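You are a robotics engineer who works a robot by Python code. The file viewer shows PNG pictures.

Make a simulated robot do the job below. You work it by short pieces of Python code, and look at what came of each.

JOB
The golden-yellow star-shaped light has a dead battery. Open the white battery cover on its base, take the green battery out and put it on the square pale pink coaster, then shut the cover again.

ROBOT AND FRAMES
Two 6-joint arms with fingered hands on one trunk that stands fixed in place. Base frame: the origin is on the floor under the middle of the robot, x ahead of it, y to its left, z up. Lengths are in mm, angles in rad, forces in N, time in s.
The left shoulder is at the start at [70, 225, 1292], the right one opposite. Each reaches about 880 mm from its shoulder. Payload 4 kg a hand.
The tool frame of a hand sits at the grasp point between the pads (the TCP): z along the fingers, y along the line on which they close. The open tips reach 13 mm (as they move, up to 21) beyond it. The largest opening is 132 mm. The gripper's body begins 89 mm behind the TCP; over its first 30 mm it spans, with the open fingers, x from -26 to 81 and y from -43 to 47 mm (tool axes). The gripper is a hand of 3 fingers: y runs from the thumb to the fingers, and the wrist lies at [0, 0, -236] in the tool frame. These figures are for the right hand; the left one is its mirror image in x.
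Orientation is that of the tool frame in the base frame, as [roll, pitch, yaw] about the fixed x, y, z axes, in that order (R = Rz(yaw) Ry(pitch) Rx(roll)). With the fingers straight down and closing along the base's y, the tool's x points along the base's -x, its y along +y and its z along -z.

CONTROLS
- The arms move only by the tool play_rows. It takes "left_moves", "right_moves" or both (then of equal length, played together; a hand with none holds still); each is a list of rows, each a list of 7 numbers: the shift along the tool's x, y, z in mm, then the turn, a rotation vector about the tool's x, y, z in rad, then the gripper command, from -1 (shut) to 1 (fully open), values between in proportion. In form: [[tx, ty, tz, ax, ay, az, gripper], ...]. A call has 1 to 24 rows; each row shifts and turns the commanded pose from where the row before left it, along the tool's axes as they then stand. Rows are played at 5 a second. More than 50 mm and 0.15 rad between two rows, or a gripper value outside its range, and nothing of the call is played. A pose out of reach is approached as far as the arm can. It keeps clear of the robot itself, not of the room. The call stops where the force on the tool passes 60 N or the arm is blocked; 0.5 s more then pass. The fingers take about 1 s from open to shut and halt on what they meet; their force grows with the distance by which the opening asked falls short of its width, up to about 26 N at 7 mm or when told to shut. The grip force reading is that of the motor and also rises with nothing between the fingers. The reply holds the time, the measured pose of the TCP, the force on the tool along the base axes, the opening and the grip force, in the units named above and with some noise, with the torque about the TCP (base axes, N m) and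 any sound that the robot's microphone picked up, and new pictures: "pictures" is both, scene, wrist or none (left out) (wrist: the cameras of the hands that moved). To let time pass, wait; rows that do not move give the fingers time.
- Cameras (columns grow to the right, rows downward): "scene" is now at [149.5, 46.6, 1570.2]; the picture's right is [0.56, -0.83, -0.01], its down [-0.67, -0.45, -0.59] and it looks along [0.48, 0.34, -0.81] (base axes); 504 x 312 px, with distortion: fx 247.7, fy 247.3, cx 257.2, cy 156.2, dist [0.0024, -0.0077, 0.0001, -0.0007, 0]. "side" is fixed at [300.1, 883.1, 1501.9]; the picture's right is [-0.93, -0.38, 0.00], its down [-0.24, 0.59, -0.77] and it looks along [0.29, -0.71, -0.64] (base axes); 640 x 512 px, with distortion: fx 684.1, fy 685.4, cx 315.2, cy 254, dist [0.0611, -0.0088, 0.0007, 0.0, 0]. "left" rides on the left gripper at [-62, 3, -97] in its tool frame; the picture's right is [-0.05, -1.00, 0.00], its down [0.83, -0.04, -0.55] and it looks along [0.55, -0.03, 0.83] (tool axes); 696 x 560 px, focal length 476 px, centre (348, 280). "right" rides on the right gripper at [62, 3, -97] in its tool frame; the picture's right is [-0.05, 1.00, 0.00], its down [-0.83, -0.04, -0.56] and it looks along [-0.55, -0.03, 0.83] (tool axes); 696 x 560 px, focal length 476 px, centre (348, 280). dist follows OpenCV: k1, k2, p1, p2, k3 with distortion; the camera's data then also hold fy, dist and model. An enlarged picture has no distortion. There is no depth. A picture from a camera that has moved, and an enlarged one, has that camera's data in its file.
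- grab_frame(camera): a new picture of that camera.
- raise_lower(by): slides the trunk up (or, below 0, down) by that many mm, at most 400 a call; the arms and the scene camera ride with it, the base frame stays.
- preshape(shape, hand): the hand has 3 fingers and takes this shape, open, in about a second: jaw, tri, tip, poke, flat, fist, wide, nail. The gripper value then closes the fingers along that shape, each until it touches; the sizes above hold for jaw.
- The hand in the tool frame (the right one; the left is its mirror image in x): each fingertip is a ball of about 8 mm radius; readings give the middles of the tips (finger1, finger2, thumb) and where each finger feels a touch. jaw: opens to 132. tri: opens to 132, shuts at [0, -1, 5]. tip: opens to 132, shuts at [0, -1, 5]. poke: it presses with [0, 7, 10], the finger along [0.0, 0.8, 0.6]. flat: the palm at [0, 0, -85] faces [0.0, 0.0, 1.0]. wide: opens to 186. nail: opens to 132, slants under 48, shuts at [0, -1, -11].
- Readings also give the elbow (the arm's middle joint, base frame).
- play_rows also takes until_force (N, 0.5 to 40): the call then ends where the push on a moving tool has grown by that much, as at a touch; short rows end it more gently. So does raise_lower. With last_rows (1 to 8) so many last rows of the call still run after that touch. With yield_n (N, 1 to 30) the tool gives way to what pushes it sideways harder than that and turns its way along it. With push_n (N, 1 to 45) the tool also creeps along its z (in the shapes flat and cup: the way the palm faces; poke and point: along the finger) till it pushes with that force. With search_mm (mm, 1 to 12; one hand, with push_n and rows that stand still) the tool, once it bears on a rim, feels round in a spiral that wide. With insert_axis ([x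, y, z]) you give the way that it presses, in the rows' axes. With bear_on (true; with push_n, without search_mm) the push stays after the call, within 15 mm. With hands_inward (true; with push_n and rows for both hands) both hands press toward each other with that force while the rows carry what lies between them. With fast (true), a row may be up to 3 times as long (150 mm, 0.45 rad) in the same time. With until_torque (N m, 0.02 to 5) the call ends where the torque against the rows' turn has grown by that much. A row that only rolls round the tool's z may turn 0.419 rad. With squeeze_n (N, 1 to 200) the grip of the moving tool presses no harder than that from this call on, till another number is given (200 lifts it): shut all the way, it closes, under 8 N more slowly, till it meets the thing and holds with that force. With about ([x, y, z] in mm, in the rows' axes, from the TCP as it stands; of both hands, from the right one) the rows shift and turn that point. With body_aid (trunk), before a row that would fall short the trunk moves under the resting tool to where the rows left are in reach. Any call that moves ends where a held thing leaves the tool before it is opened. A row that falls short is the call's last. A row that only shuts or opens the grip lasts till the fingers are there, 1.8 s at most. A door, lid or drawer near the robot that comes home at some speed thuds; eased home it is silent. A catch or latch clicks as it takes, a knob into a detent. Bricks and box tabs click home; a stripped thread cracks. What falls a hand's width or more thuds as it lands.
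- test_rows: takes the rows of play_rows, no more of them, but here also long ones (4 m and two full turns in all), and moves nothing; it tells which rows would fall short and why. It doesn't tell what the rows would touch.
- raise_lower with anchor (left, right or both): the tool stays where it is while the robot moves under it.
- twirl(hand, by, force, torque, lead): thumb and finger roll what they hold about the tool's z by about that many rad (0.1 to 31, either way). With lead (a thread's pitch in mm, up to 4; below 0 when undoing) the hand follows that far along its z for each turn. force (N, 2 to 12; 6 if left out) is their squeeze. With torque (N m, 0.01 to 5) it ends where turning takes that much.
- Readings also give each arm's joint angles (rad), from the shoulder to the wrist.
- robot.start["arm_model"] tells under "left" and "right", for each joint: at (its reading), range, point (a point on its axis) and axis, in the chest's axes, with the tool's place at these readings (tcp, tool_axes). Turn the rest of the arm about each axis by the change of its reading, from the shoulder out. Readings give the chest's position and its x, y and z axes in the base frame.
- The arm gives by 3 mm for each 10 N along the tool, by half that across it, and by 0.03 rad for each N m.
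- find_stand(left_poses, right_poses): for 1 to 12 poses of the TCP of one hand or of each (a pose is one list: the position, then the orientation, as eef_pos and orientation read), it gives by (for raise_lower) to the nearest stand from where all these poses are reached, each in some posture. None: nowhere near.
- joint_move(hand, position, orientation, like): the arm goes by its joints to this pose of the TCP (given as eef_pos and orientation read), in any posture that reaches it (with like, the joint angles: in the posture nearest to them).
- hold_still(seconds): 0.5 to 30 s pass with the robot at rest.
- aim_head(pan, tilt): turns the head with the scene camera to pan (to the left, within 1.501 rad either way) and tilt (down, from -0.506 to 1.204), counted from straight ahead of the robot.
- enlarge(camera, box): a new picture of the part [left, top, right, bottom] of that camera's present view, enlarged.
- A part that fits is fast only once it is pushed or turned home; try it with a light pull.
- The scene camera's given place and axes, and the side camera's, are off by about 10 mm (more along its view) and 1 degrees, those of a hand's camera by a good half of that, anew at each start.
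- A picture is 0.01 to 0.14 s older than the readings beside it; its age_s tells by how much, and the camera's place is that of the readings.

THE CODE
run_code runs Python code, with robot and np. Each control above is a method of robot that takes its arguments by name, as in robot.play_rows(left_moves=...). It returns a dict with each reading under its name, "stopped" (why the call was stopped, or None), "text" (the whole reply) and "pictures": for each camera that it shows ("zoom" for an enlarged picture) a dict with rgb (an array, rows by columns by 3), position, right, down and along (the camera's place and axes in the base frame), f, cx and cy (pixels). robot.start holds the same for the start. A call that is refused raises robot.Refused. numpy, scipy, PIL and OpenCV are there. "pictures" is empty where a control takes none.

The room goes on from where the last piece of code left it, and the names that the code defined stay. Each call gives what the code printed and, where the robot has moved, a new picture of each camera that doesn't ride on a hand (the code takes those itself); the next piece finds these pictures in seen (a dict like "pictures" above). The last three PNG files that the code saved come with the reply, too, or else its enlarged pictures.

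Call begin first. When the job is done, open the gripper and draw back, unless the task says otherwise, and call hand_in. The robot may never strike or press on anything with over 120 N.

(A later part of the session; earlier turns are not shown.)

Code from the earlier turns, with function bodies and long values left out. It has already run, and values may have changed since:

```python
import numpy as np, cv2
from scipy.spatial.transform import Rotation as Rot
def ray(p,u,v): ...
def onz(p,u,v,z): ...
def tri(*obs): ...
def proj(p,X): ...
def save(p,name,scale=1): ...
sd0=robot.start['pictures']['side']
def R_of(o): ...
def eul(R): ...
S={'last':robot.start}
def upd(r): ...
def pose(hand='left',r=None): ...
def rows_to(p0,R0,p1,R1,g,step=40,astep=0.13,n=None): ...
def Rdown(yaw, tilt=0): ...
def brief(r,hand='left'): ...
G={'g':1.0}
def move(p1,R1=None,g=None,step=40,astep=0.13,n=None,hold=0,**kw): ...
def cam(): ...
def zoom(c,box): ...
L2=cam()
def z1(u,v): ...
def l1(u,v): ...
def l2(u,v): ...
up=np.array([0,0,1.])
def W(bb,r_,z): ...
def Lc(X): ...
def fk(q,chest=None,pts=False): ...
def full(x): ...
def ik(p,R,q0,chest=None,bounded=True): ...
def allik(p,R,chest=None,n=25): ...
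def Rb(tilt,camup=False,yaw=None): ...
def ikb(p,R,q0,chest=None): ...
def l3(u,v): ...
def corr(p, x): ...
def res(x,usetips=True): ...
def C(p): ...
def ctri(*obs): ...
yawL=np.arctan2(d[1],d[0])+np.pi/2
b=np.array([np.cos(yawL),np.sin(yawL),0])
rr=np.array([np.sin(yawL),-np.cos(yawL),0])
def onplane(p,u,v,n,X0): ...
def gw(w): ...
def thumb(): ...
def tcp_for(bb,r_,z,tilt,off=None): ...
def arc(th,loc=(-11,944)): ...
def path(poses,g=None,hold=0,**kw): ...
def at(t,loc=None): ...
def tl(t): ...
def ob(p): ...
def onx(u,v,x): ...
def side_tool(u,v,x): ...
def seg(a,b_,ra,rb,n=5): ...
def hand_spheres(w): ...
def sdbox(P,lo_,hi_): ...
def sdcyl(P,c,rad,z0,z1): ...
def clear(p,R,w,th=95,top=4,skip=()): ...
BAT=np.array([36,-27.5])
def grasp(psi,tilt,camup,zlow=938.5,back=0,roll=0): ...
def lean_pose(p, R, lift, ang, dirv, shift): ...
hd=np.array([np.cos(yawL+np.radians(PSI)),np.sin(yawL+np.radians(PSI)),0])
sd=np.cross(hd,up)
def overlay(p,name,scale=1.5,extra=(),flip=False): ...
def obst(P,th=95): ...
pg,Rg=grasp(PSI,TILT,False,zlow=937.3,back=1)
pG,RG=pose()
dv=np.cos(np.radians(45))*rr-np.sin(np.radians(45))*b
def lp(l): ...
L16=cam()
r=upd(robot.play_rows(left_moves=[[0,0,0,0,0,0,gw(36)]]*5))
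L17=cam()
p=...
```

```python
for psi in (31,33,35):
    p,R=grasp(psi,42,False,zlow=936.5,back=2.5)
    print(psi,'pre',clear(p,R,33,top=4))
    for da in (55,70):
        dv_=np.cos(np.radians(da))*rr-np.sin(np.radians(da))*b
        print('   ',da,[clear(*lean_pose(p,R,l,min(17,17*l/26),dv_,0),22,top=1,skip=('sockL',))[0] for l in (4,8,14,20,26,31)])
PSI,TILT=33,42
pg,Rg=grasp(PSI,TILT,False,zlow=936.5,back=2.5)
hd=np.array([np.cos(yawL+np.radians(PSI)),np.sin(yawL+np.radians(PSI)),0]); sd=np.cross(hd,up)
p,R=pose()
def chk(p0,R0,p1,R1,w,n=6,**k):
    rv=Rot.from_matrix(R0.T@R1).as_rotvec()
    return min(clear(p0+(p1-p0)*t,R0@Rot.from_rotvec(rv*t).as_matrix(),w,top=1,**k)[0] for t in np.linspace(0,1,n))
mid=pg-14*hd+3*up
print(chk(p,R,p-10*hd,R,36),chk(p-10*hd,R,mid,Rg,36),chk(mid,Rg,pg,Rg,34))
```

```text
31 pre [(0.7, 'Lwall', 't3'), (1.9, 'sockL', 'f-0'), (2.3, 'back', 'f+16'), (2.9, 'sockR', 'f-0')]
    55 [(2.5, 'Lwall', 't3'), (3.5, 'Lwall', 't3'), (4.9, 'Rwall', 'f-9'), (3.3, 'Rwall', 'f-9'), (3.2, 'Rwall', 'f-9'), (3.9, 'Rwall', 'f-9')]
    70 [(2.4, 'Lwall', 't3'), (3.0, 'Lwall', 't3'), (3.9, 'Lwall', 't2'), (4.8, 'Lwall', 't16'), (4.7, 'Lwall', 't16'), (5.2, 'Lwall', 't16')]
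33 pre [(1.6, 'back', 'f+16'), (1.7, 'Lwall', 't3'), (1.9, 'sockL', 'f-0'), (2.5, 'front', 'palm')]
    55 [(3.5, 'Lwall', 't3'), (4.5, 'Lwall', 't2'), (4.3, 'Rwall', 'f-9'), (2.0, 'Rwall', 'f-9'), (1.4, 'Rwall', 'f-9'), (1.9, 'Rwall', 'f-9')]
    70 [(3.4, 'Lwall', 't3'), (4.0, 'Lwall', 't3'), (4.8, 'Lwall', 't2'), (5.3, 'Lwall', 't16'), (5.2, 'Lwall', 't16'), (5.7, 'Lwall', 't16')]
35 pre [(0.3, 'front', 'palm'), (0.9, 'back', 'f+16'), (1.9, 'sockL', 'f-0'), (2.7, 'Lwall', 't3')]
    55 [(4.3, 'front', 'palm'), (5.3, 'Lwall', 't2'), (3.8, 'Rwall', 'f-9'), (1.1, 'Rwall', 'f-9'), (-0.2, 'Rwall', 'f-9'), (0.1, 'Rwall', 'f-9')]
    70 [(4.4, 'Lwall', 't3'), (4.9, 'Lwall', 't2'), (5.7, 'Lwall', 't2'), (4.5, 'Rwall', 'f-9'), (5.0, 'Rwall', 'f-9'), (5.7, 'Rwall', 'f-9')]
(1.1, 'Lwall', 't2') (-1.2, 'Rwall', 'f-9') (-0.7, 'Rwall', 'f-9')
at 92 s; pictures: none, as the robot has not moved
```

```python
PSI,TILT=32,42
pg,Rg=grasp(PSI,TILT,False,zlow=936.5,back=2.5)
hd=np.array([np.cos(yawL+np.radians(PSI)),np.sin(yawL+np.radians(PSI)),0]); sd=np.cross(hd,up)
p,R=pose()
mid=pg-4*hd+2.5*up-0.5*sd
c1,c2=chk(p,R,mid,Rg,35),chk(mid,Rg,pg,Rg,34)
print(c1,c2,(p-pg)@hd,(p-pg)@sd,(p-pg)[2])
print(robot.test_rows(left_moves=rows_to(p,R,mid,Rg,G['g']))['text'])
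if c1[0]>0.5:
    r=move(mid,Rg,g=G['g'],astep=0.025,hold=3,until_force=2.5)
    p,R=pose(); print('err h,s,z',(p-pg)@hd,(p-pg)@sd,(p-pg)[2],r.get('left_touch'))
    L17=cam(); overlay(L17,'a.png')
    save(zoom('side',[130,340,290,468]),'c.png',1.5)
```

```text
(1.3, 'Lwall', 't2') (1.1, 'Lwall', 't3') -2.5913569622477612 -0.6397438085044941 4.906079631211242
every row is in reach
left fingertips at the last pose, as now bent (base frame): [[589.0, 520.0, 940.0], [594.0, 537.0, 956.0], [541.0, 544.0, 949.0]]
t 96.2 stopped None pos [564.2, 533.9, 953.1] ori [-3.137, -0.736, 1.265] F [0.2, -0.3, -0.6] M [-0.02, -0.02, 0.01] w 36.5 gf 0.0 q [2.1, 0.496, 0.0, 1.642, 1.285, 0.75, -2.243]
err h,s,z -3.0072273214713974 -0.29761540524159324 4.70607963121131 None
at 96 s; pictures: scene, side, a.png, c.png
```

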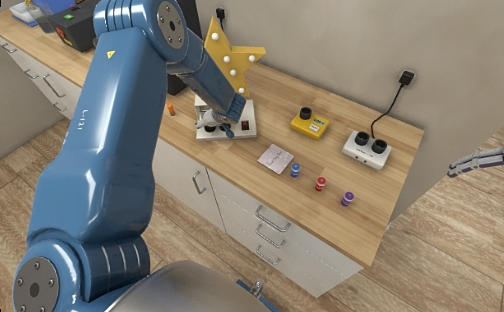

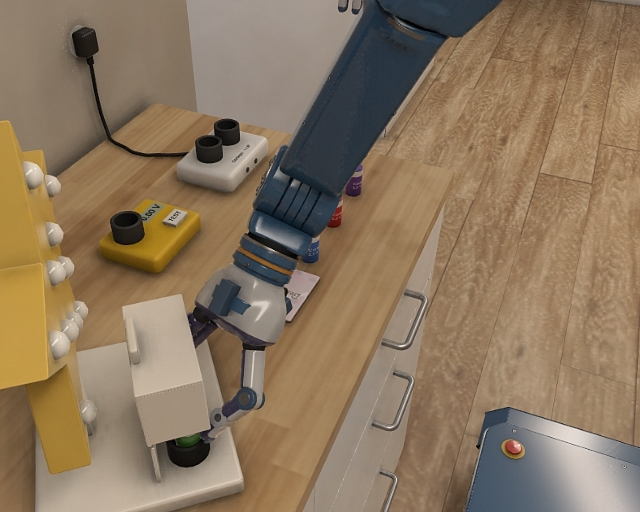

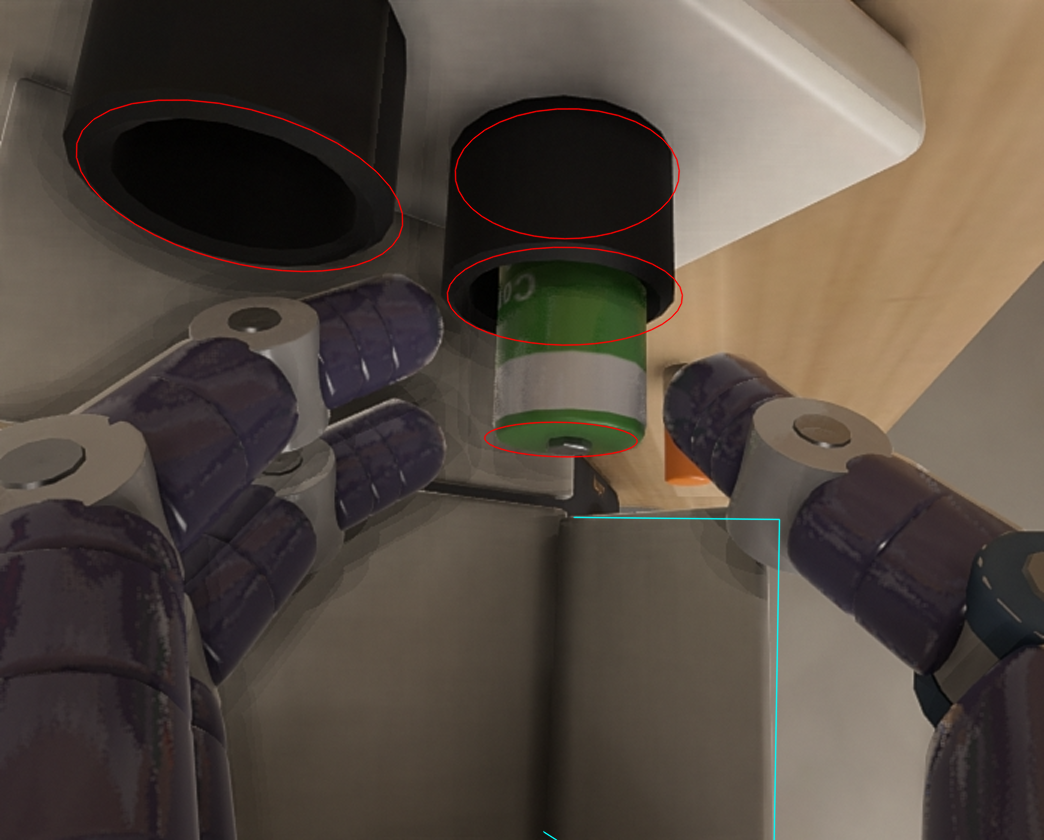

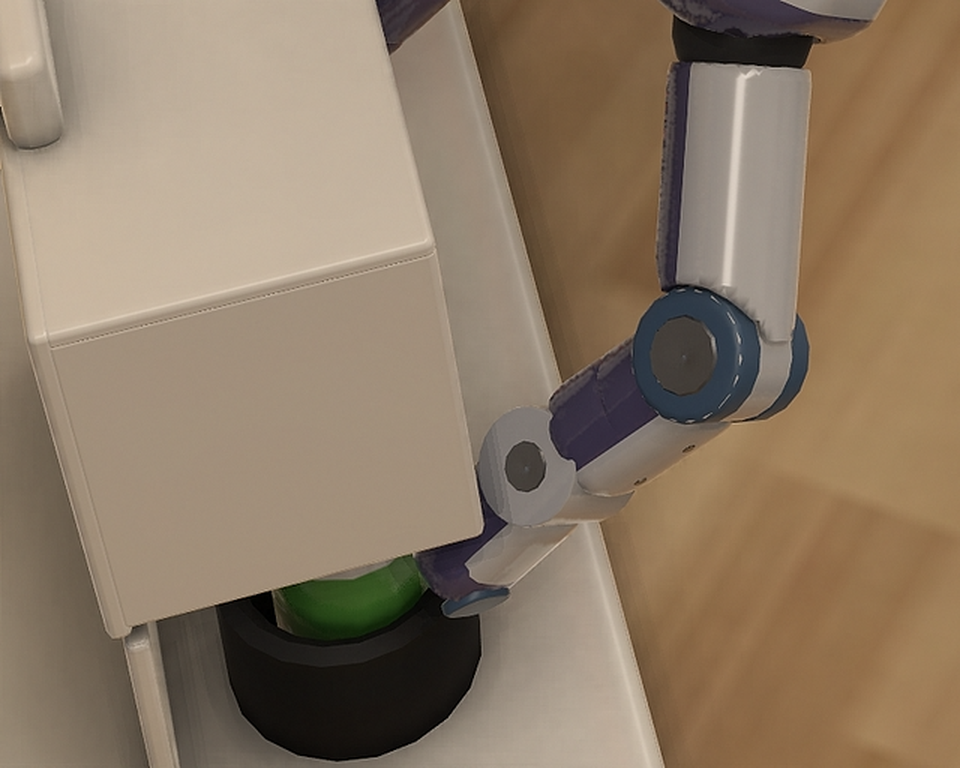

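```python
def err():
    p,R=pose(); e=np.array([(p-pg)@hd,(p-pg)@sd,(p-pg)[2]]); print('err h,s,z',e,S['last'].get('left_touch')); return e
r=move(pg,Rg,step=1.5,hold=4,until_force=2); e=err()
L17=cam(); overlay(L17,'a.png')
save(zoom('side',[130,340,290,468]),'c.png',1.5)
```

```text
t 97.9 stopped None pos [566.9, 535.5, 947.4] ori [-3.139, -0.735, 1.266] F [-0.4, -0.8, 0.0] M [0.0, -0.01, -0.03] w 36.5 gf 0.0 q [2.084, 0.497, 0.0, 1.628, 1.279, 0.738, -2.243]
err h,s,z [-0.66  1.79 -0.99] None
at 98 s; pictures: scene, side, a.png, c.png
```

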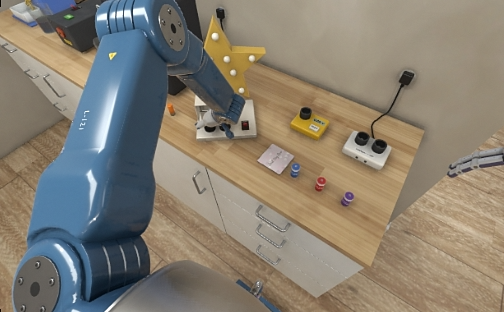

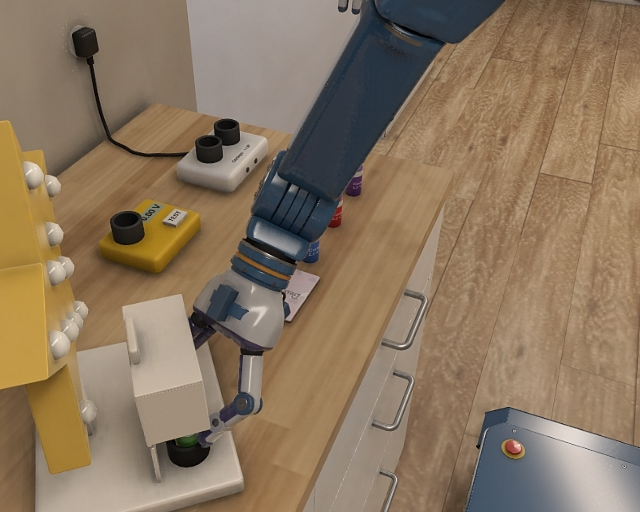

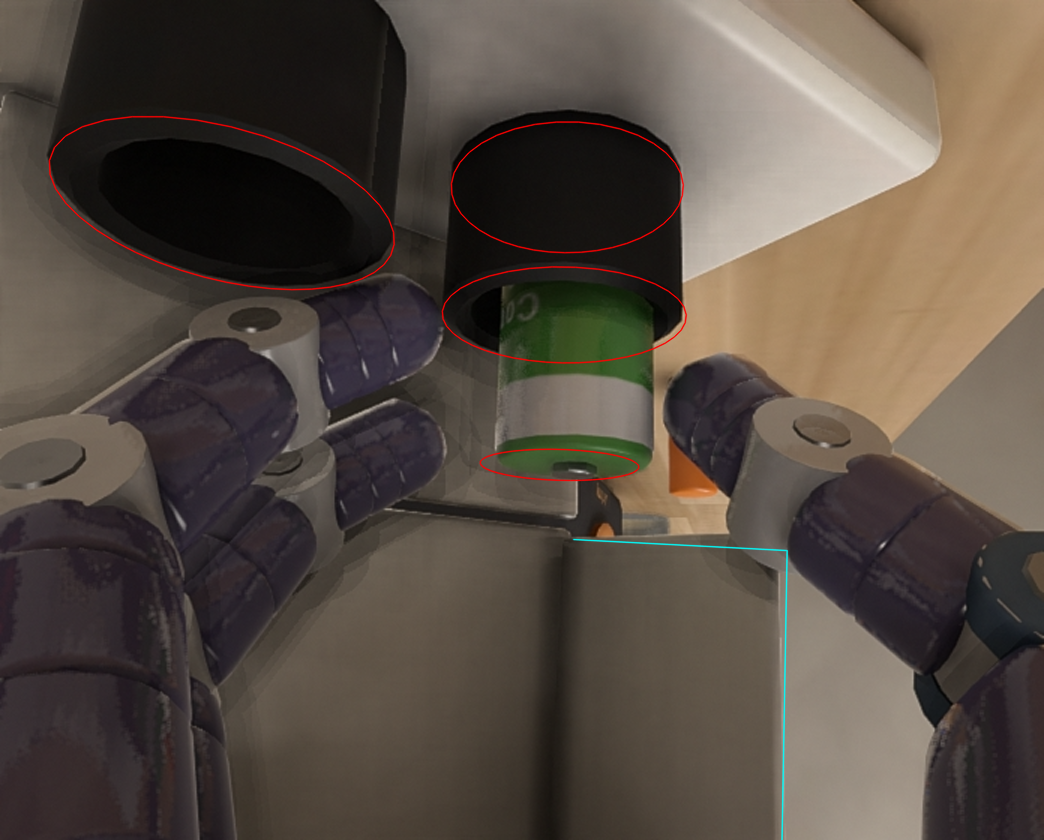

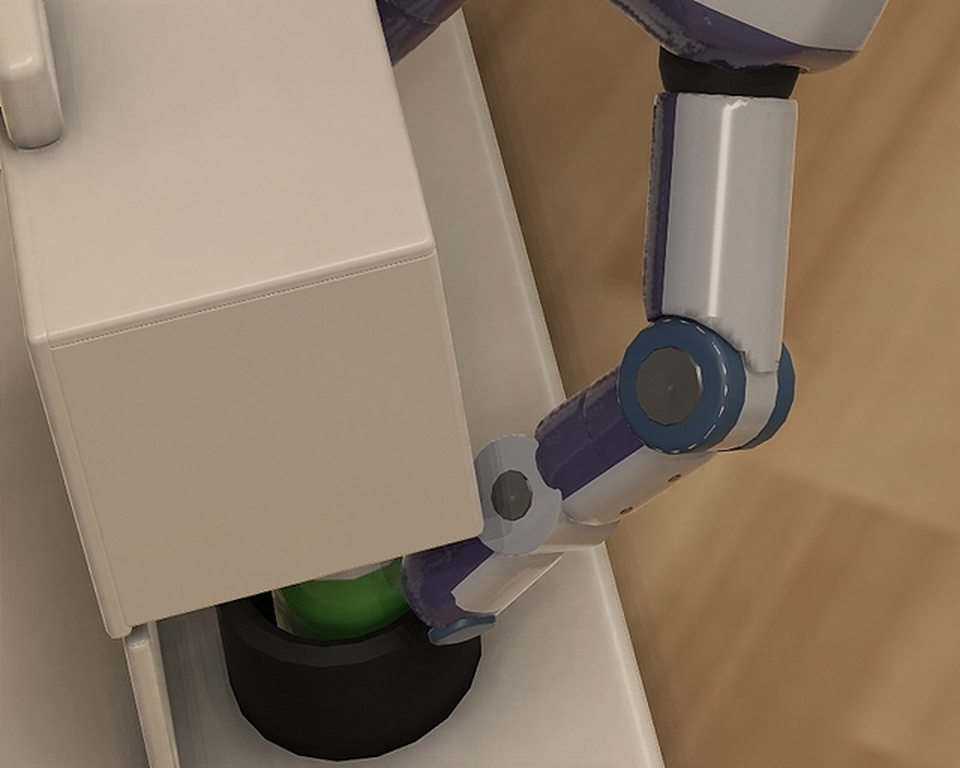

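```python
def rel(d,g=None,n=1,hold=2,**kw):
    p,R=pose(); g=G['g'] if g is None else g; G['g']=g
    rows=[[*map(float,R.T@np.array(d,float)/n),0,0,0,float(g)]]*n+[[0,0,0,0,0,0,float(g)]]*hold
    r=upd(robot.play_rows(left_moves=rows,**kw)); brief(r); return r
r=rel(-1.5*sd+0.3*up,n=1,hold=2); err()
r=upd(robot.play_rows(left_moves=[[0,0,0,0,0,0,-1]]*4,squeeze_n=7)); G['g']=-1; brief(r)
print(r['left_fingertips'],r.get('left_mean force')); err()
p,R=pose()
for c_,t_ in zip(r['left_fingertips'],r['left_touch']):
    if t_ is not None:
        n_=R@(np.array(t_)-c_); print('normal h,s,z',n_@hd,n_@sd,n_[2],'at',Lc(p+R@np.array(t_)))
L18=cam(); overlay(L18,'a.png')
save(zoom('side',[130,340,290,468]),'c.png',1.5)
```

```text
t 98.6 stopped None pos [564.8, 535.9, 948.2] ori [-3.141, -0.735, 1.266] F [-0.6, -0.2, -0.7] M [0.0, -0.04, 0.0] w 36.5 gf 0.0 q [2.089, 0.503, 0.0, 1.634, 1.274, 0.742, -2.239]
err h,s,z [-0.92 -0.33 -0.19] None
t 100.4 stopped None pos [565.7, 535.5, 947.7] ori [3.14, -0.733, 1.268] F [2.1, -0.9, 0.6] M [-0.01, -0.03, -0.03] w 21.9 gf 7.0 q [2.089, 0.503, 0.0, 1.634, 1.272, 0.74, -2.238]
[[-12.1, 19.4, 5.0], [12.0, 19.6, 5.5], [0.1, -16.4, 2.8]] [1.11, -0.63, 0.23]
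err h,s,z [-1.03  0.65 -0.69] [[-13.6, 18.6, 13.8], [10.4, 14.0, 3.3], [0.8, -10.5, 5.2]]
normal h,s,z 4.770105126259987 -0.8103959987178884 -7.5444917263981575 at [ 39.93  -7.23 928.37]
normal h,s,z -2.6837582331087493 -5.589840950480948 0.5577812246278024 at [ 46.61 -16.91 952.22]
normal h,s,z 2.149948701227088 5.8928938001754565 -1.3082519795305614 at [ 28.59 -34.5  944.36]
at 100 s; pictures: scene, side, a.png, c.png
```

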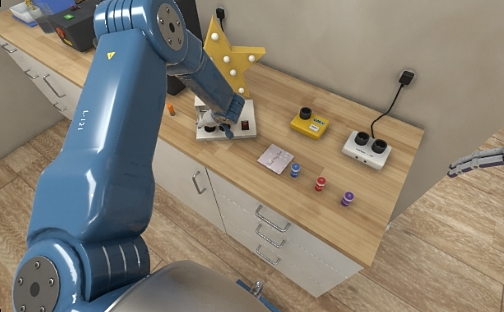

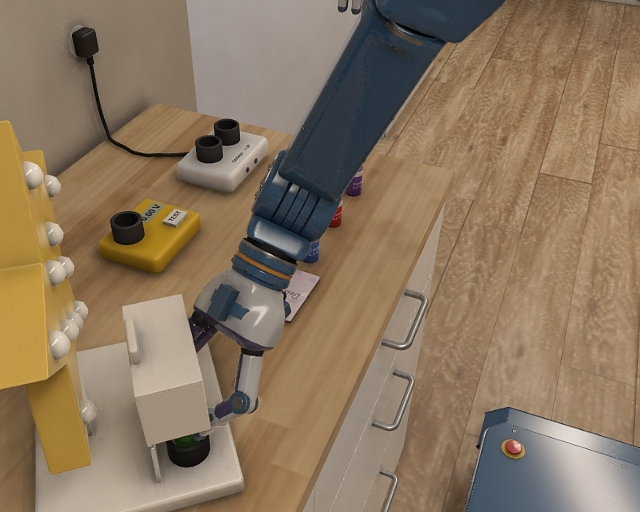

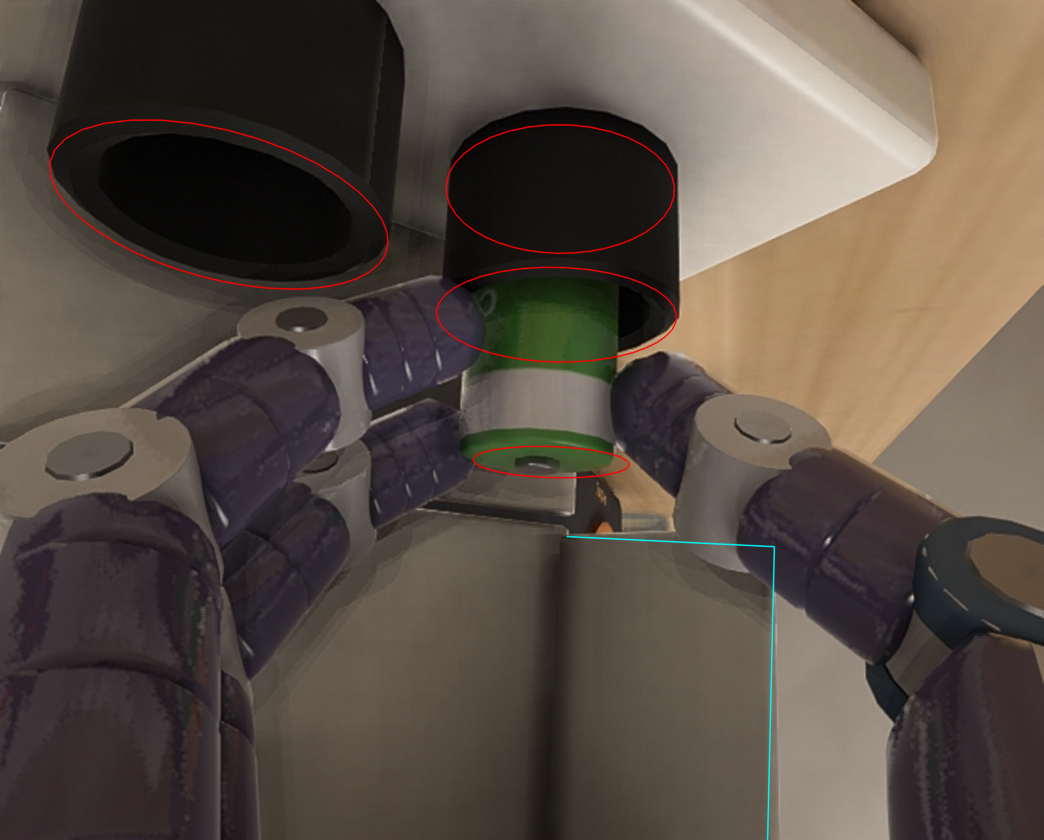

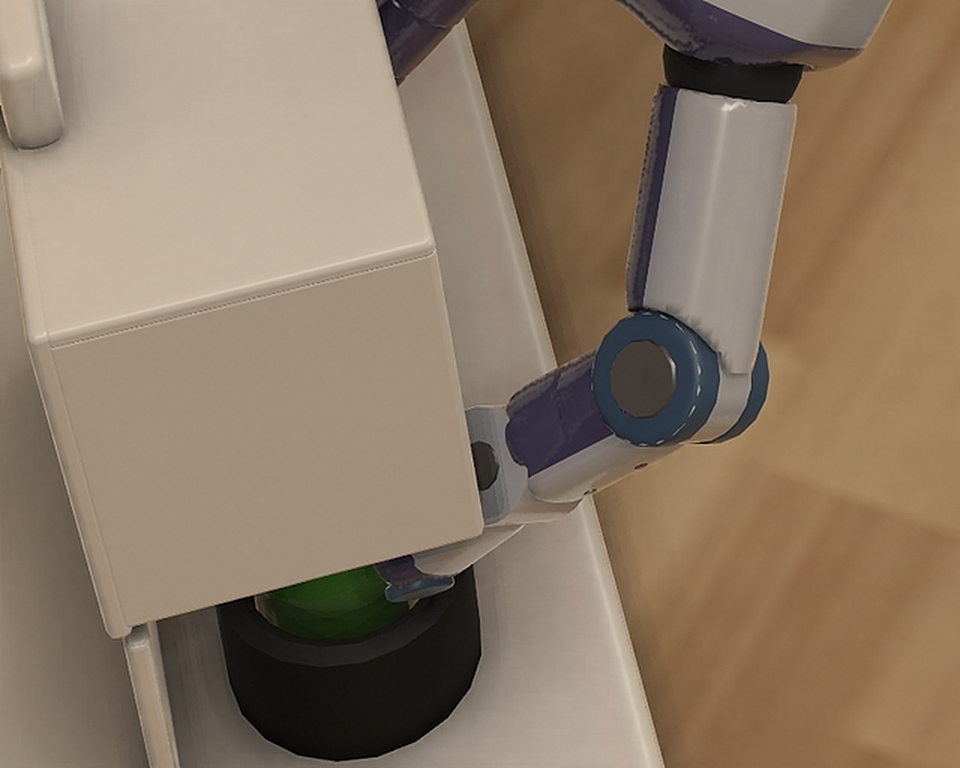

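```python
pG,RG=pose()
dv=np.cos(np.radians(68))*rr-np.sin(np.radians(68))*b
def lp(l):
    p,R=lean_pose(pG,RG,l,min(16,16*l/26),dv,0)
    return p-min(1,l/4)*1.5*sd,R
print([clear(*lp(l),20,top=1,skip=('sockL',))[0] for l in (2,4,8,14,20,26,31)])
def touches(r):
    p,R=pose(); print(r['left_fingertips'])
    for c_,t_ in zip(r['left_fingertips'],r.get('left_touch') or [None]*3):
        if t_ is not None:
            n_=R@(np.array(t_)-c_); print('  normal h,s,z',np.array([n_@hd,n_@sd,n_[2]]),'at',Lc(p+R@np.array(t_)))
r=path([lp(l) for l in (1,2,3,4,5)],hold=4,until_force=4); touches(r)
L18=cam(); overlay(L18,'a.png')
save(zoom('side',[130,340,290,468]),'c.png',1.5)
```

```text
[(4.4, 'Lwall', 't3'), (3.9, 'Lwall', 't3'), (4.4, 'Lwall', 't3'), (5.1, 'Lwall', 't2'), (6.0, 'Lwall', 't16'), (5.7, 'Lwall', 't16'), (6.2, 'Lwall', 't16')]
t 102.6 stopped None pos [564.1, 536.0, 951.6] ori [3.133, -0.785, 1.262] F [-0.6, -0.2, -0.2] M [-0.02, -0.02, 0.02] w 20.6 gf 4.7 q [2.087, 0.494, 0.0, 1.667, 1.194, 0.785, -2.155]
    left_mean force [-0.19, -0.48, -0.66]
    left_touch [[-7.7, 11.7, 8.3], [10.6, 12.8, 4.1], [0.3, -10.9, 5.2]]
    right_mean force [0.14, -0.17, 0.17]
[[-11.5, 16.7, 4.4], [12.5, 18.8, 5.4], [0.5, -17.6, 4.4]]
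  normal h,s,z [ 5.48 -4.96 -0.1 ] at [ 36.37 -15.06 940.36]
  normal h,s,z [-2.22 -6.01 -0.46] at [ 45.39 -19.44 956.27]
  normal h,s,z [ 0.38  6.71 -0.67] at [ 27.46 -36.17 948.07]
at 103 s; pictures: scene, side, a.png, c.png
```

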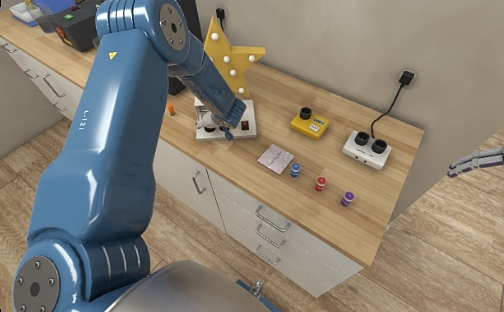

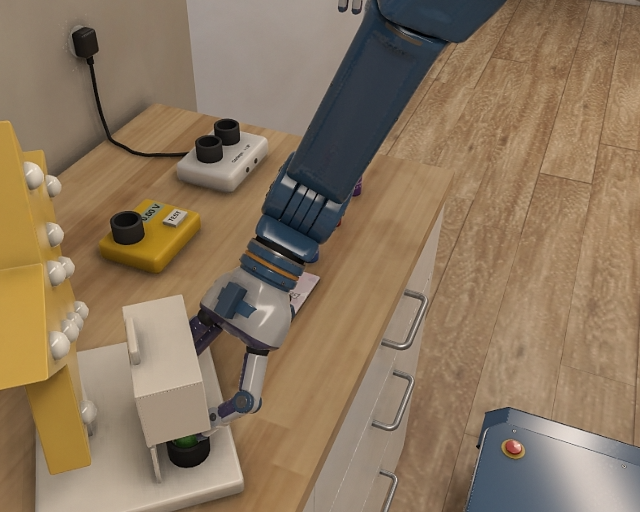

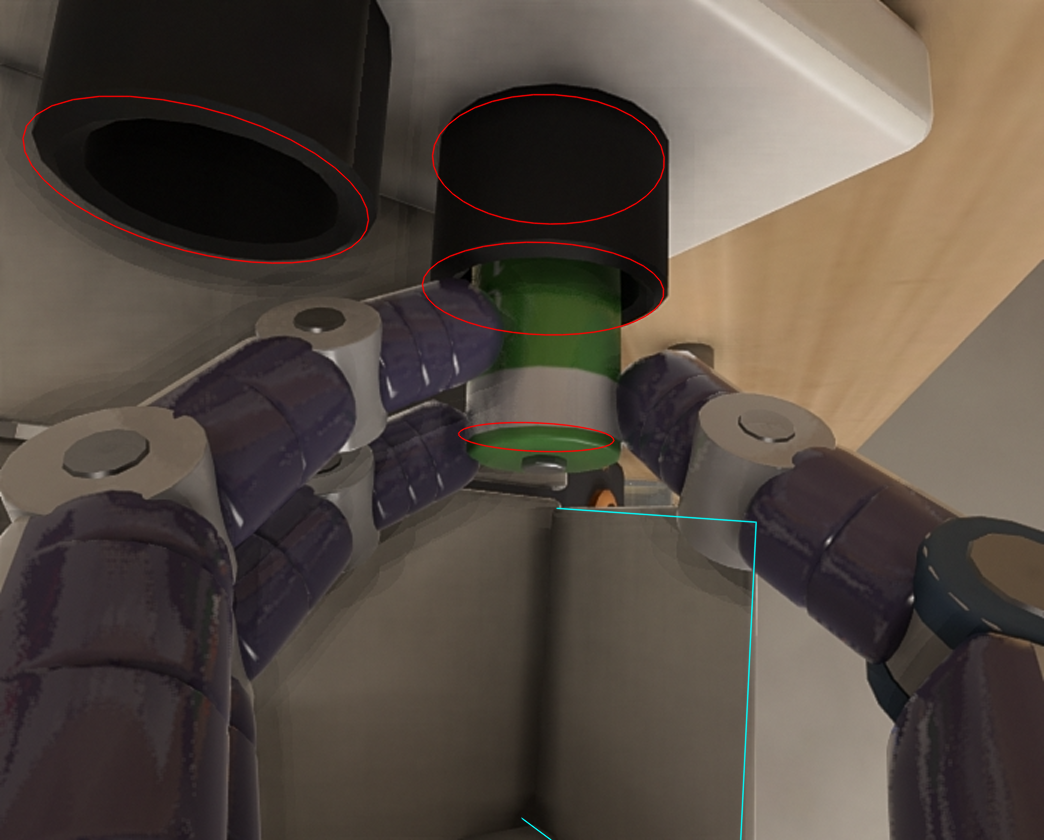

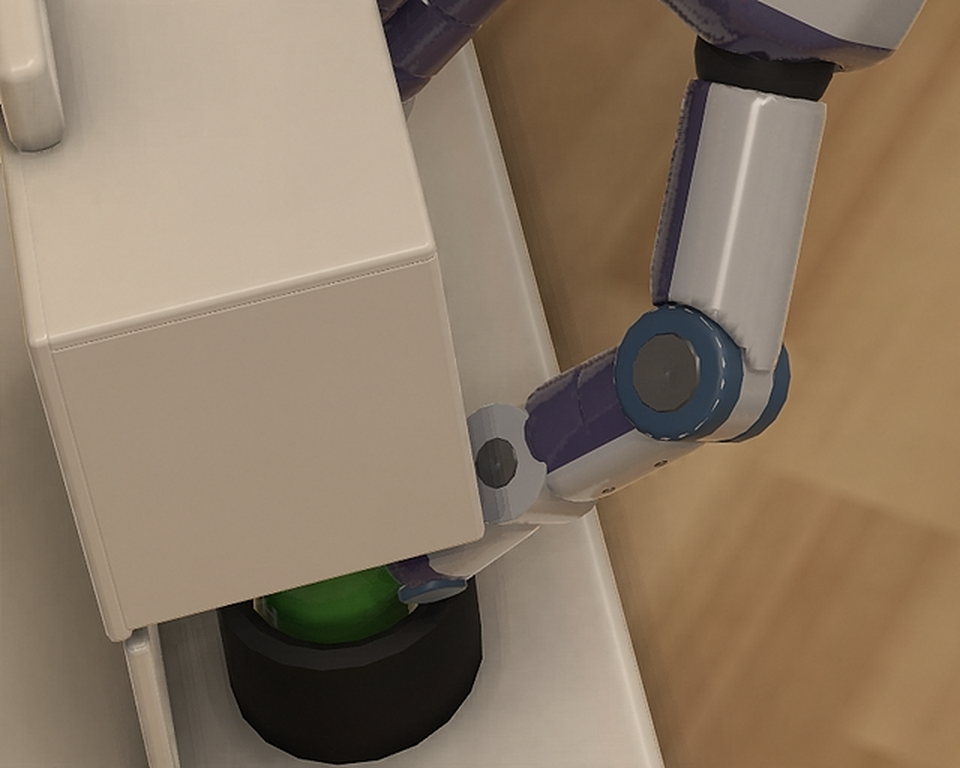

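```python
r=path([lp(l) for l in (6.5,8,9.5,11,12.5,14,16,18)],hold=3,until_force=3); touches(r)
L18=cam(); overlay(L18,'a.png')
save(zoom('side',[130,340,290,468]),'c.png',1.5)
```

```text
t 105.8 stopped None pos [560.3, 531.2, 964.2] ori [3.077, -0.921, 1.321] F [0.0, 0.3, -0.8] M [-0.02, 0.02, -0.04] w 19.2 gf 6.8 q [2.065, 0.433, 0.0, 1.724, 1.087, 0.918, -1.953]
    left_mean force [0.03, -0.24, -0.31]
    left_touch [[-7.7, 12.2, 7.9], [9.8, 13.6, 4.4], [0.8, -11.0, 4.8]]
    right_mean force [-0.2, 0.01, 0.25]
[[-11.5, 16.7, 4.4], [12.5, 18.8, 5.4], [0.5, -17.6, 4.4]]
  normal h,s,z [ 5.05 -4.57  0.74] at [ 31.99 -13.9  953.78]
  normal h,s,z [-2.46 -5.12 -1.75] at [ 38.97 -17.41 969.88]
  normal h,s,z [0.54 6.59 0.26] at [ 21.64 -35.19 961.51]
at 106 s; pictures: scene, side, a.png, c.png
```

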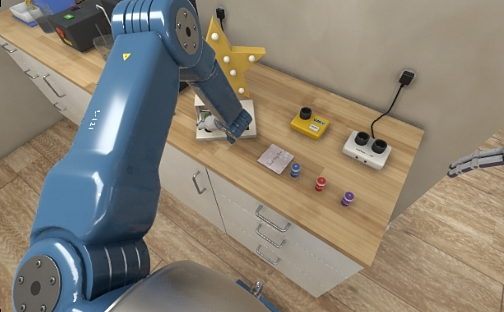

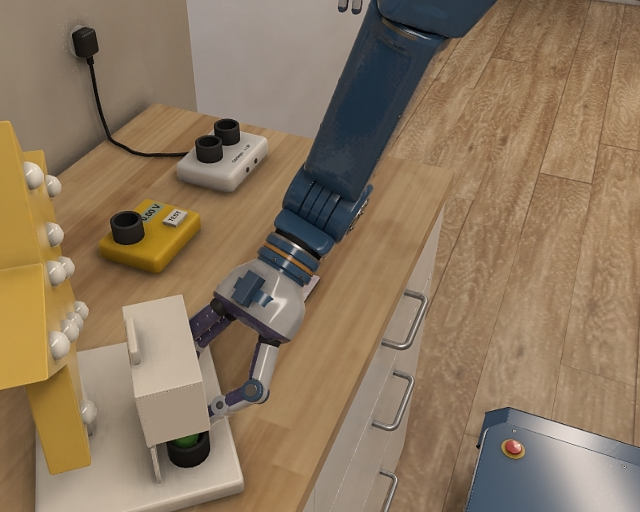

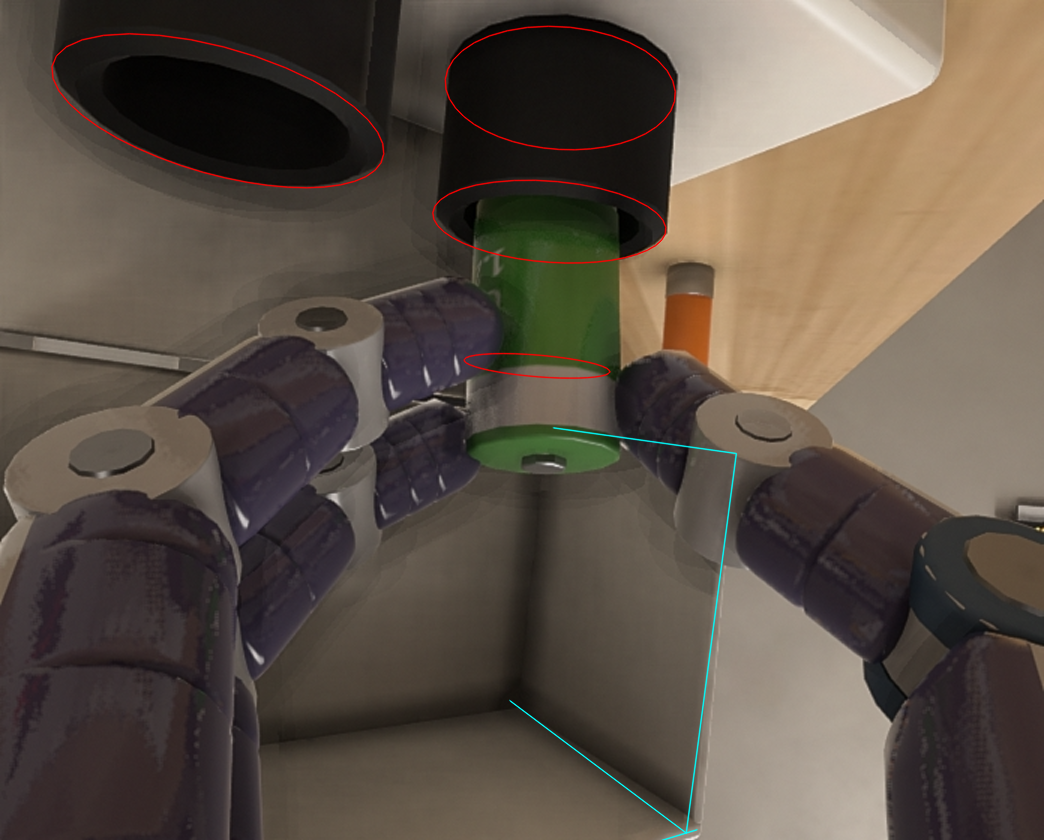

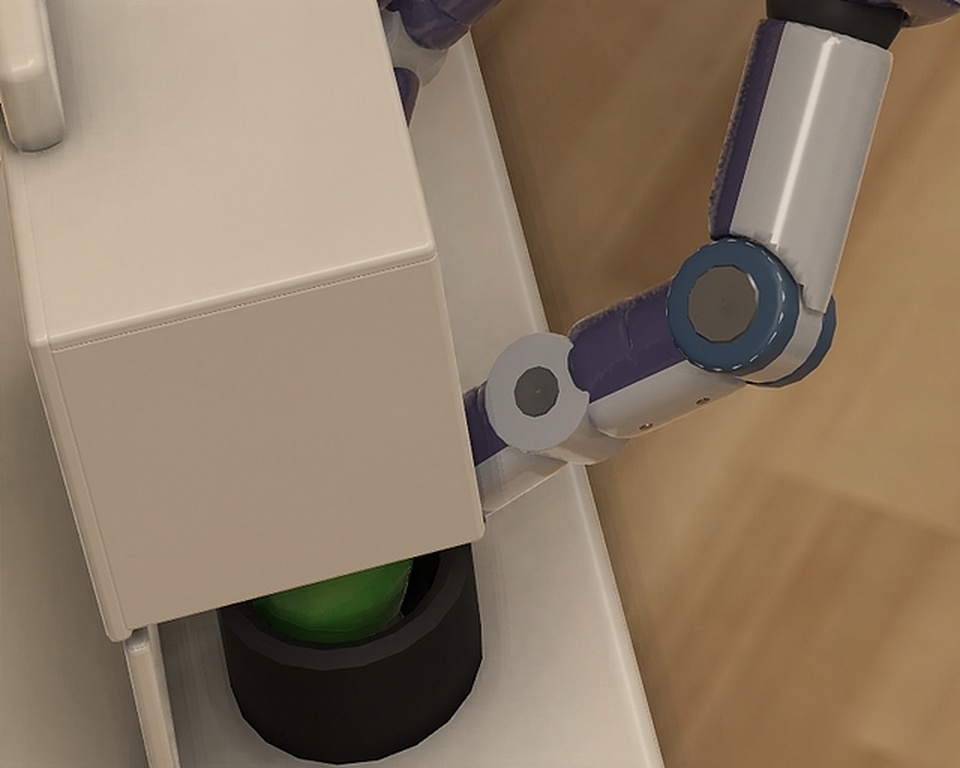

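```python
print([clear(*lp(l),20,top=2,skip=('sockL',)) for l in (26,31,35)])
r=path([lp(l) for l in (20,22,24,26,28,30,32,34)],hold=3,until_force=3); touches(r)
L19=cam(); overlay(L19,'a.png')
save(zoom('side',[130,340,290,468]),'c.png',1.5)
```

```text
[[(5.7, 'Lwall', 't16'), (7.7, 'Rwall', 'f-9')], [(6.2, 'Lwall', 't16'), (8.5, 'Rwall', 'f-9')], [(5.5, 'front', 'f+9'), (6.8, 'Lwall', 't16')]]
t 108.1 stopped None pos [556.7, 521.5, 976.4] ori [3.048, -1.002, 1.339] F [-0.4, -0.4, -0.9] M [0.01, -0.02, 0.0] w 19.2 gf 7.3 q [2.066, 0.386, 0.0, 1.775, 1.049, 1.012, -1.862]
    left_mean force [-0.17, -0.14, -0.54]
    left_touch [[-7.9, 12.1, 8.3], [10.5, 12.7, 4.3], [0.6, -11.3, 5.2]]
    right_mean force [0.28, 0.32, -0.01]
[[-11.5, 16.7, 4.4], [12.5, 18.8, 5.4], [0.5, -17.6, 4.4]]
  normal h,s,z [ 5.24 -4.63  0.71] at [ 23.83  -9.32 965.9 ]
  normal h,s,z [-1.98 -6.04 -1.4 ] at [ 29.21 -13.   983.58]
  normal h,s,z [ 0.71  6.31 -0.03] at [ 12.92 -30.58 973.55]
at 108 s; pictures: scene, side, a.png, c.png
```

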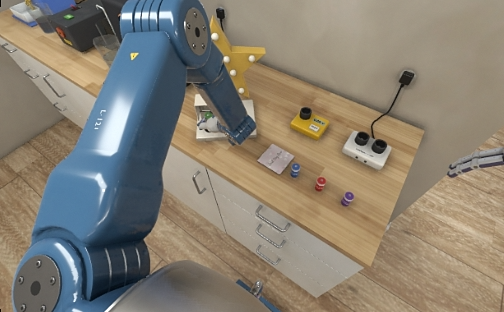

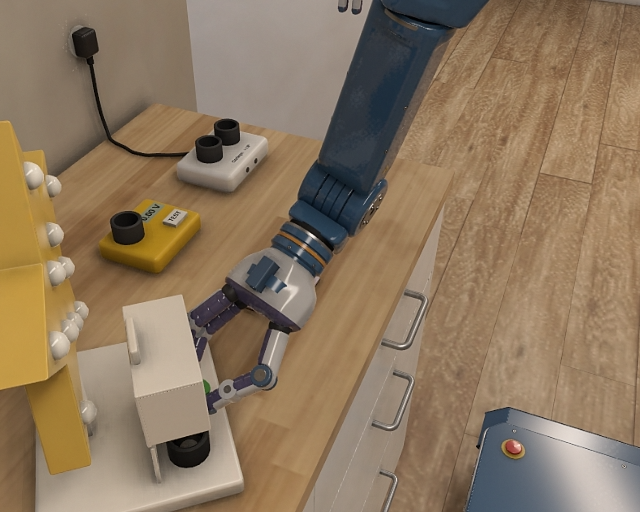

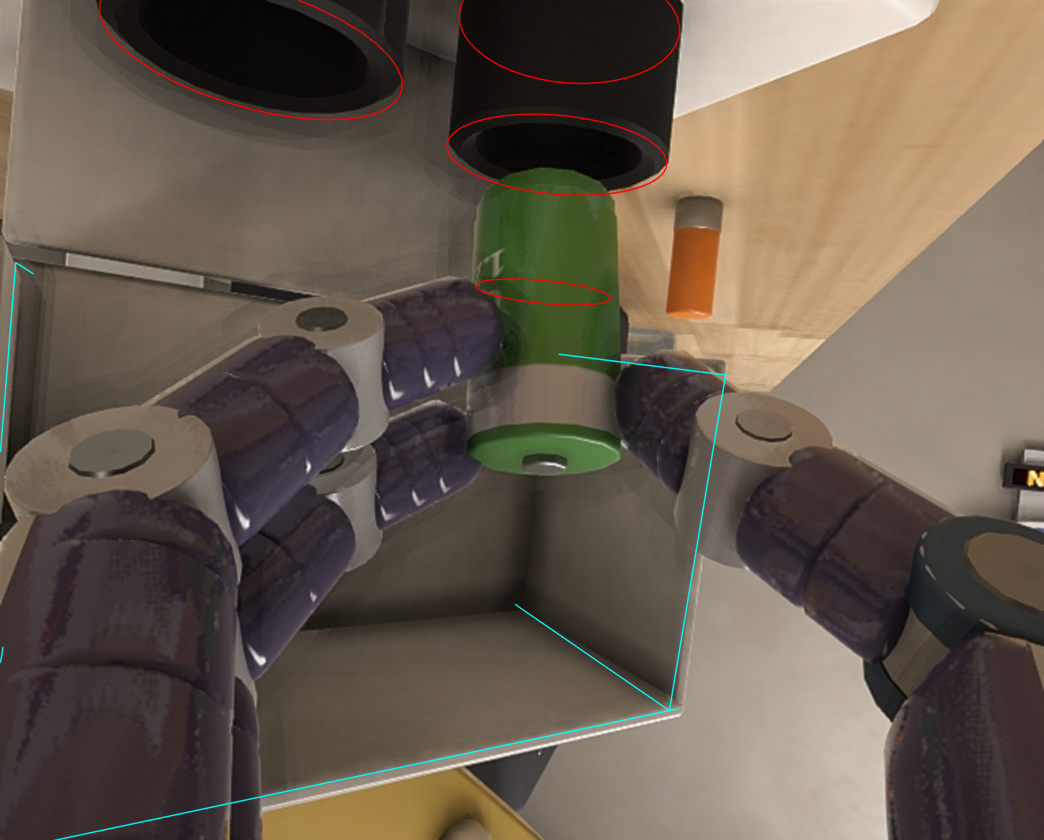

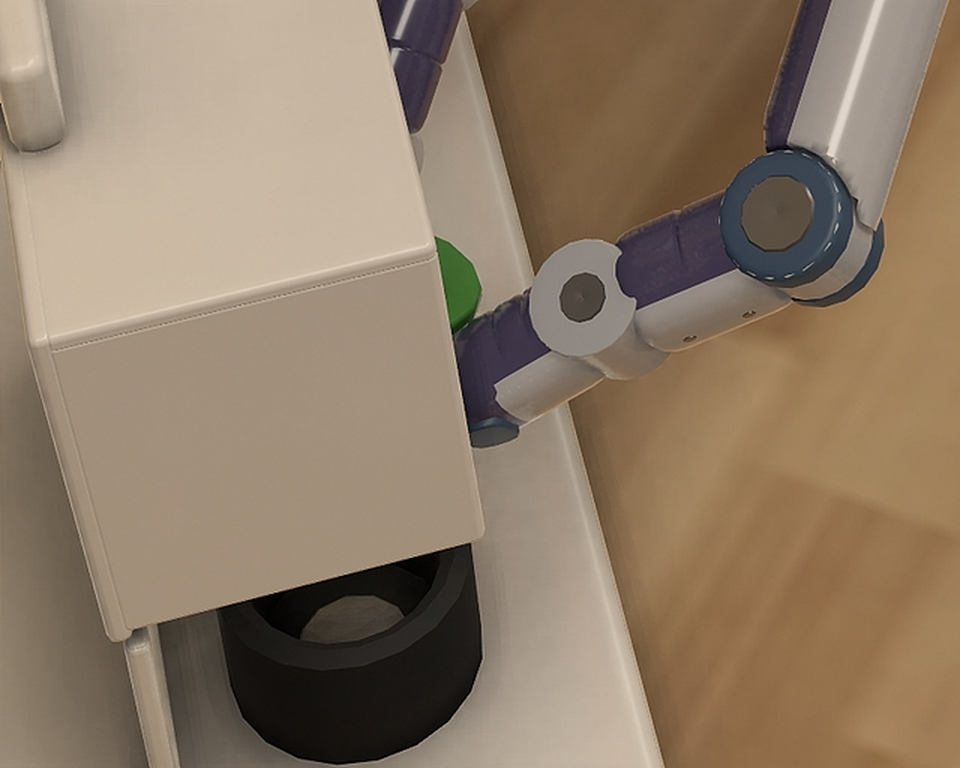

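```python
p,R=pose()
p1=p-60*b+4*up
print(chk(p,R,p1,R,20,n=10))
r=move(p1,R,step=5,hold=1,until_force=3); touches(r)
if not r['stopped']:
    r=move(W(-85,15,1000),Rb(np.radians(42),False,0.7),step=8,astep=0.04,hold=3); touches(r)
L20=cam(); save(L20,'a.png',1.5)
save(zoom('side',[180,220,420,412]),'c.png',1.5)
```

```text
(7.8, 'Lwall', 't16')
t 111.1 stopped None pos [513.0, 484.3, 981.2] ori [3.048, -1.002, 1.339] F [0.1, 1.4, -0.7] M [-0.06, -0.01, -0.01] w 18.4 gf 6.9 q [2.112, 0.321, 0.0, 1.977, 1.037, 1.089, -1.702]
[[-11.8, 17.5, 6.4], [12.5, 18.8, 5.4], [0.5, -17.6, 4.4]]
  normal h,s,z [ 4.15 -5.71  2.3 ] at [-33.3   -9.69 971.01]
  normal h,s,z [-2.93 -6.15 -1.4 ] at [-29.04 -12.54 988.38]
  normal h,s,z [ 0.96  6.62 -0.17] at [-44.09 -30.41 978.2 ]
t 115.4 stopped None pos [501.0, 432.3, 1000.2] ori [-3.137, -0.743, 0.698] F [0.5, 0.2, -0.9] M [-0.03, 0.0, 0.01] w 18.8 gf 7.1 q [2.454, 0.817, 0.0, 2.272, 0.595, 0.979, -2.299]
[[-11.8, 17.5, 6.4], [12.5, 18.8, 5.4], [0.5, -17.6, 4.4]]
  normal h,s,z [ 5.93 -2.41  1.27] at [-86.06  25.55 988.72]
  normal h,s,z [ 0.09 -6.68 -0.33] at [ -76.06   26.44 1004.29]
  normal h,s,z [-2.81  6.74  0.28] at [-80.79   2.9  997.64]
at 115 s; pictures: scene, side, a.png, c.png
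```

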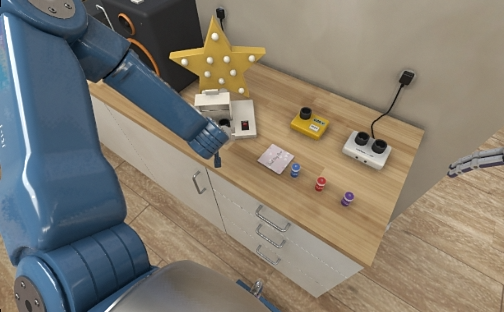

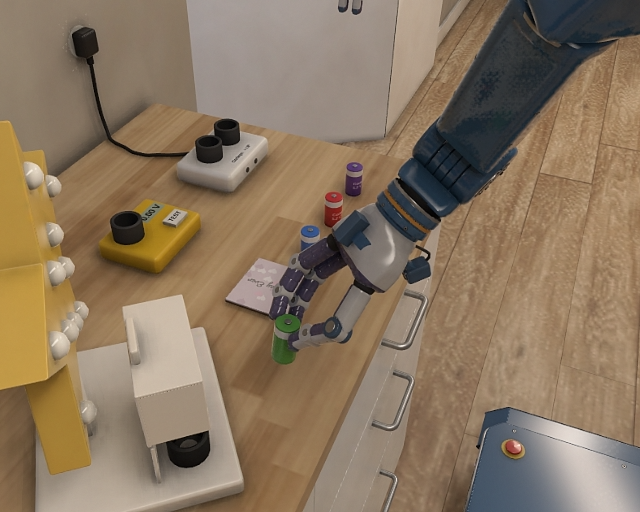

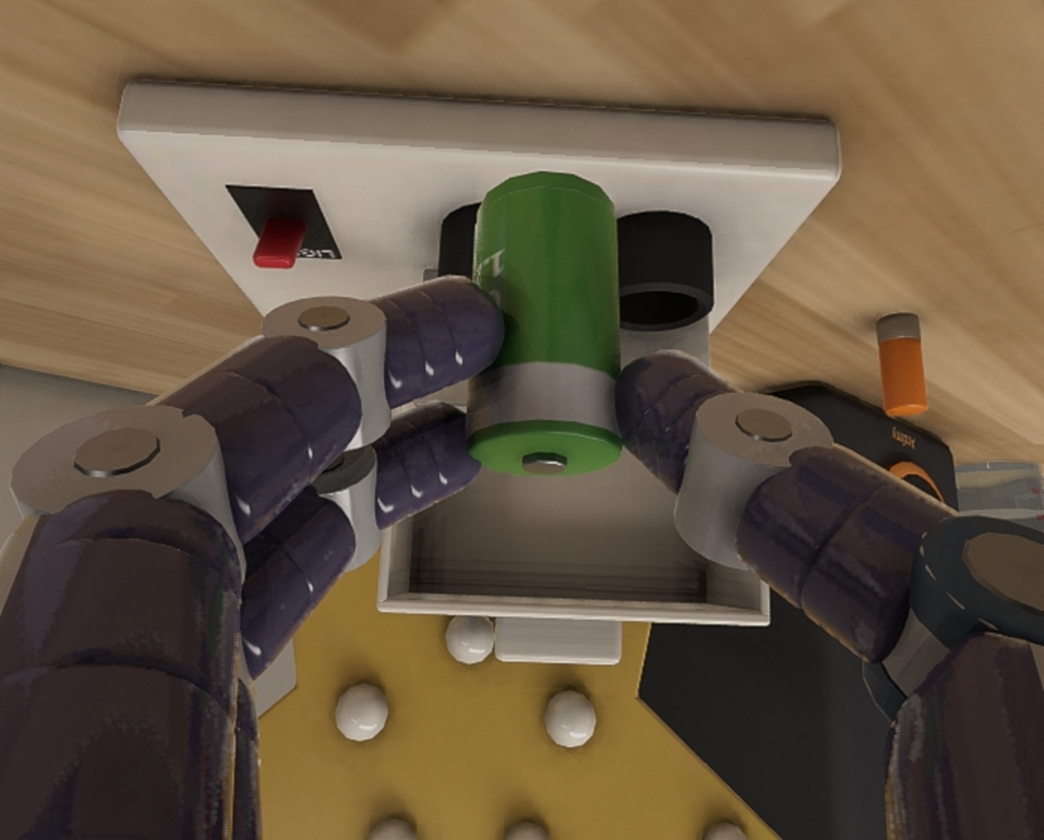

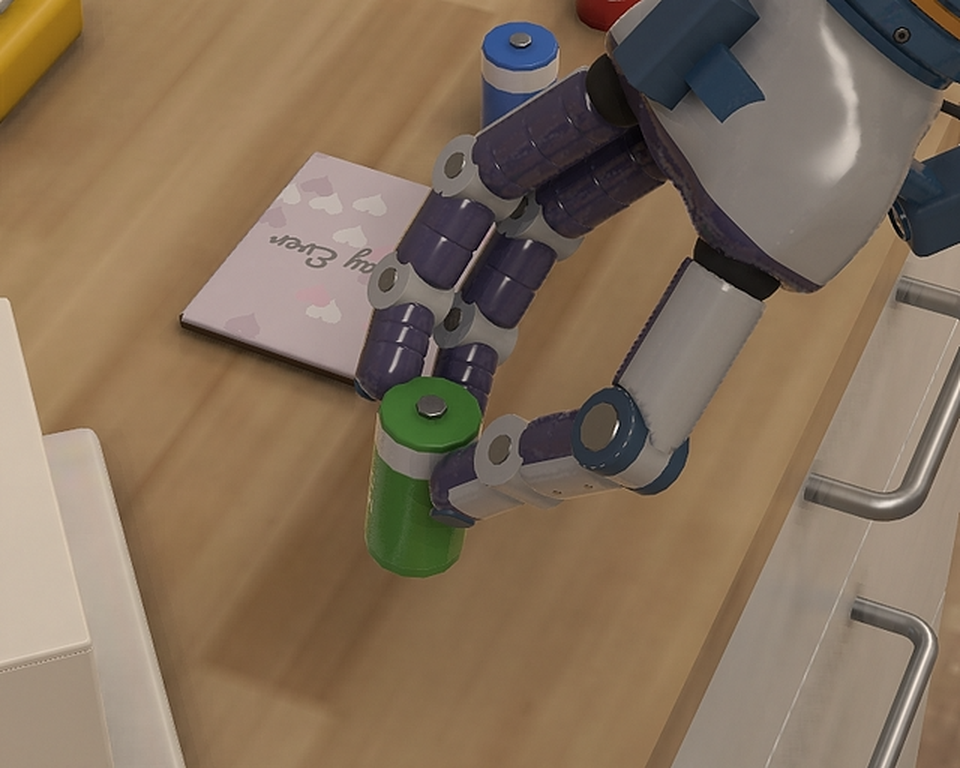

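```python
zd6=zoom('side',[255,300,325,376]); save(zd6,'c.png',1.5); print(zd6['rgb'].shape)
Z20=zoom('left',[260,100,470,330]); save(Z20,'a.png',1.5); print(Z20['rgb'].shape)
for z in (882,884,886):
    cs=np.array([onz(C(L2),u/1.5,v/1.5,z) for u,v in [(216,33),(413,211),(285,351),(97,211)]]); print(z,cs.mean(0),np.linalg.norm(cs-np.roll(cs,1,0),axis=1))
print(cs)
print('blue top',onz(C(L2),4/1.5,36/1.5,930), 'side: blue top',onz(sd0,310,229,930),'coaster',np.mean([onz(sd0,u,v,884) for u,v in [(259,258),(226,299),(291,320),(320,276)]],0))
```

```text
(512, 640, 3)
(560, 696, 3)
882 [601.57 271.83 882.  ] [93.9  94.54 93.92 94.68]
884 [600.59 272.   884.  ] [93.27 93.9  93.29 94.05]
886 [599.61 272.16 886.  ] [92.64 93.27 92.67 93.42]
[[551.8  227.58 886.  ]
 [554.87 320.8  886.  ]
 [647.44 316.82 886.  ]
 [644.35 223.45 886.  ]]
blue top [583.23 189.09 930.  ] side: blue top [588.36 194.31 930.  ] coaster [607.09 275.47 884.  ]
at 115 s; pictures: c.png, a.png
```

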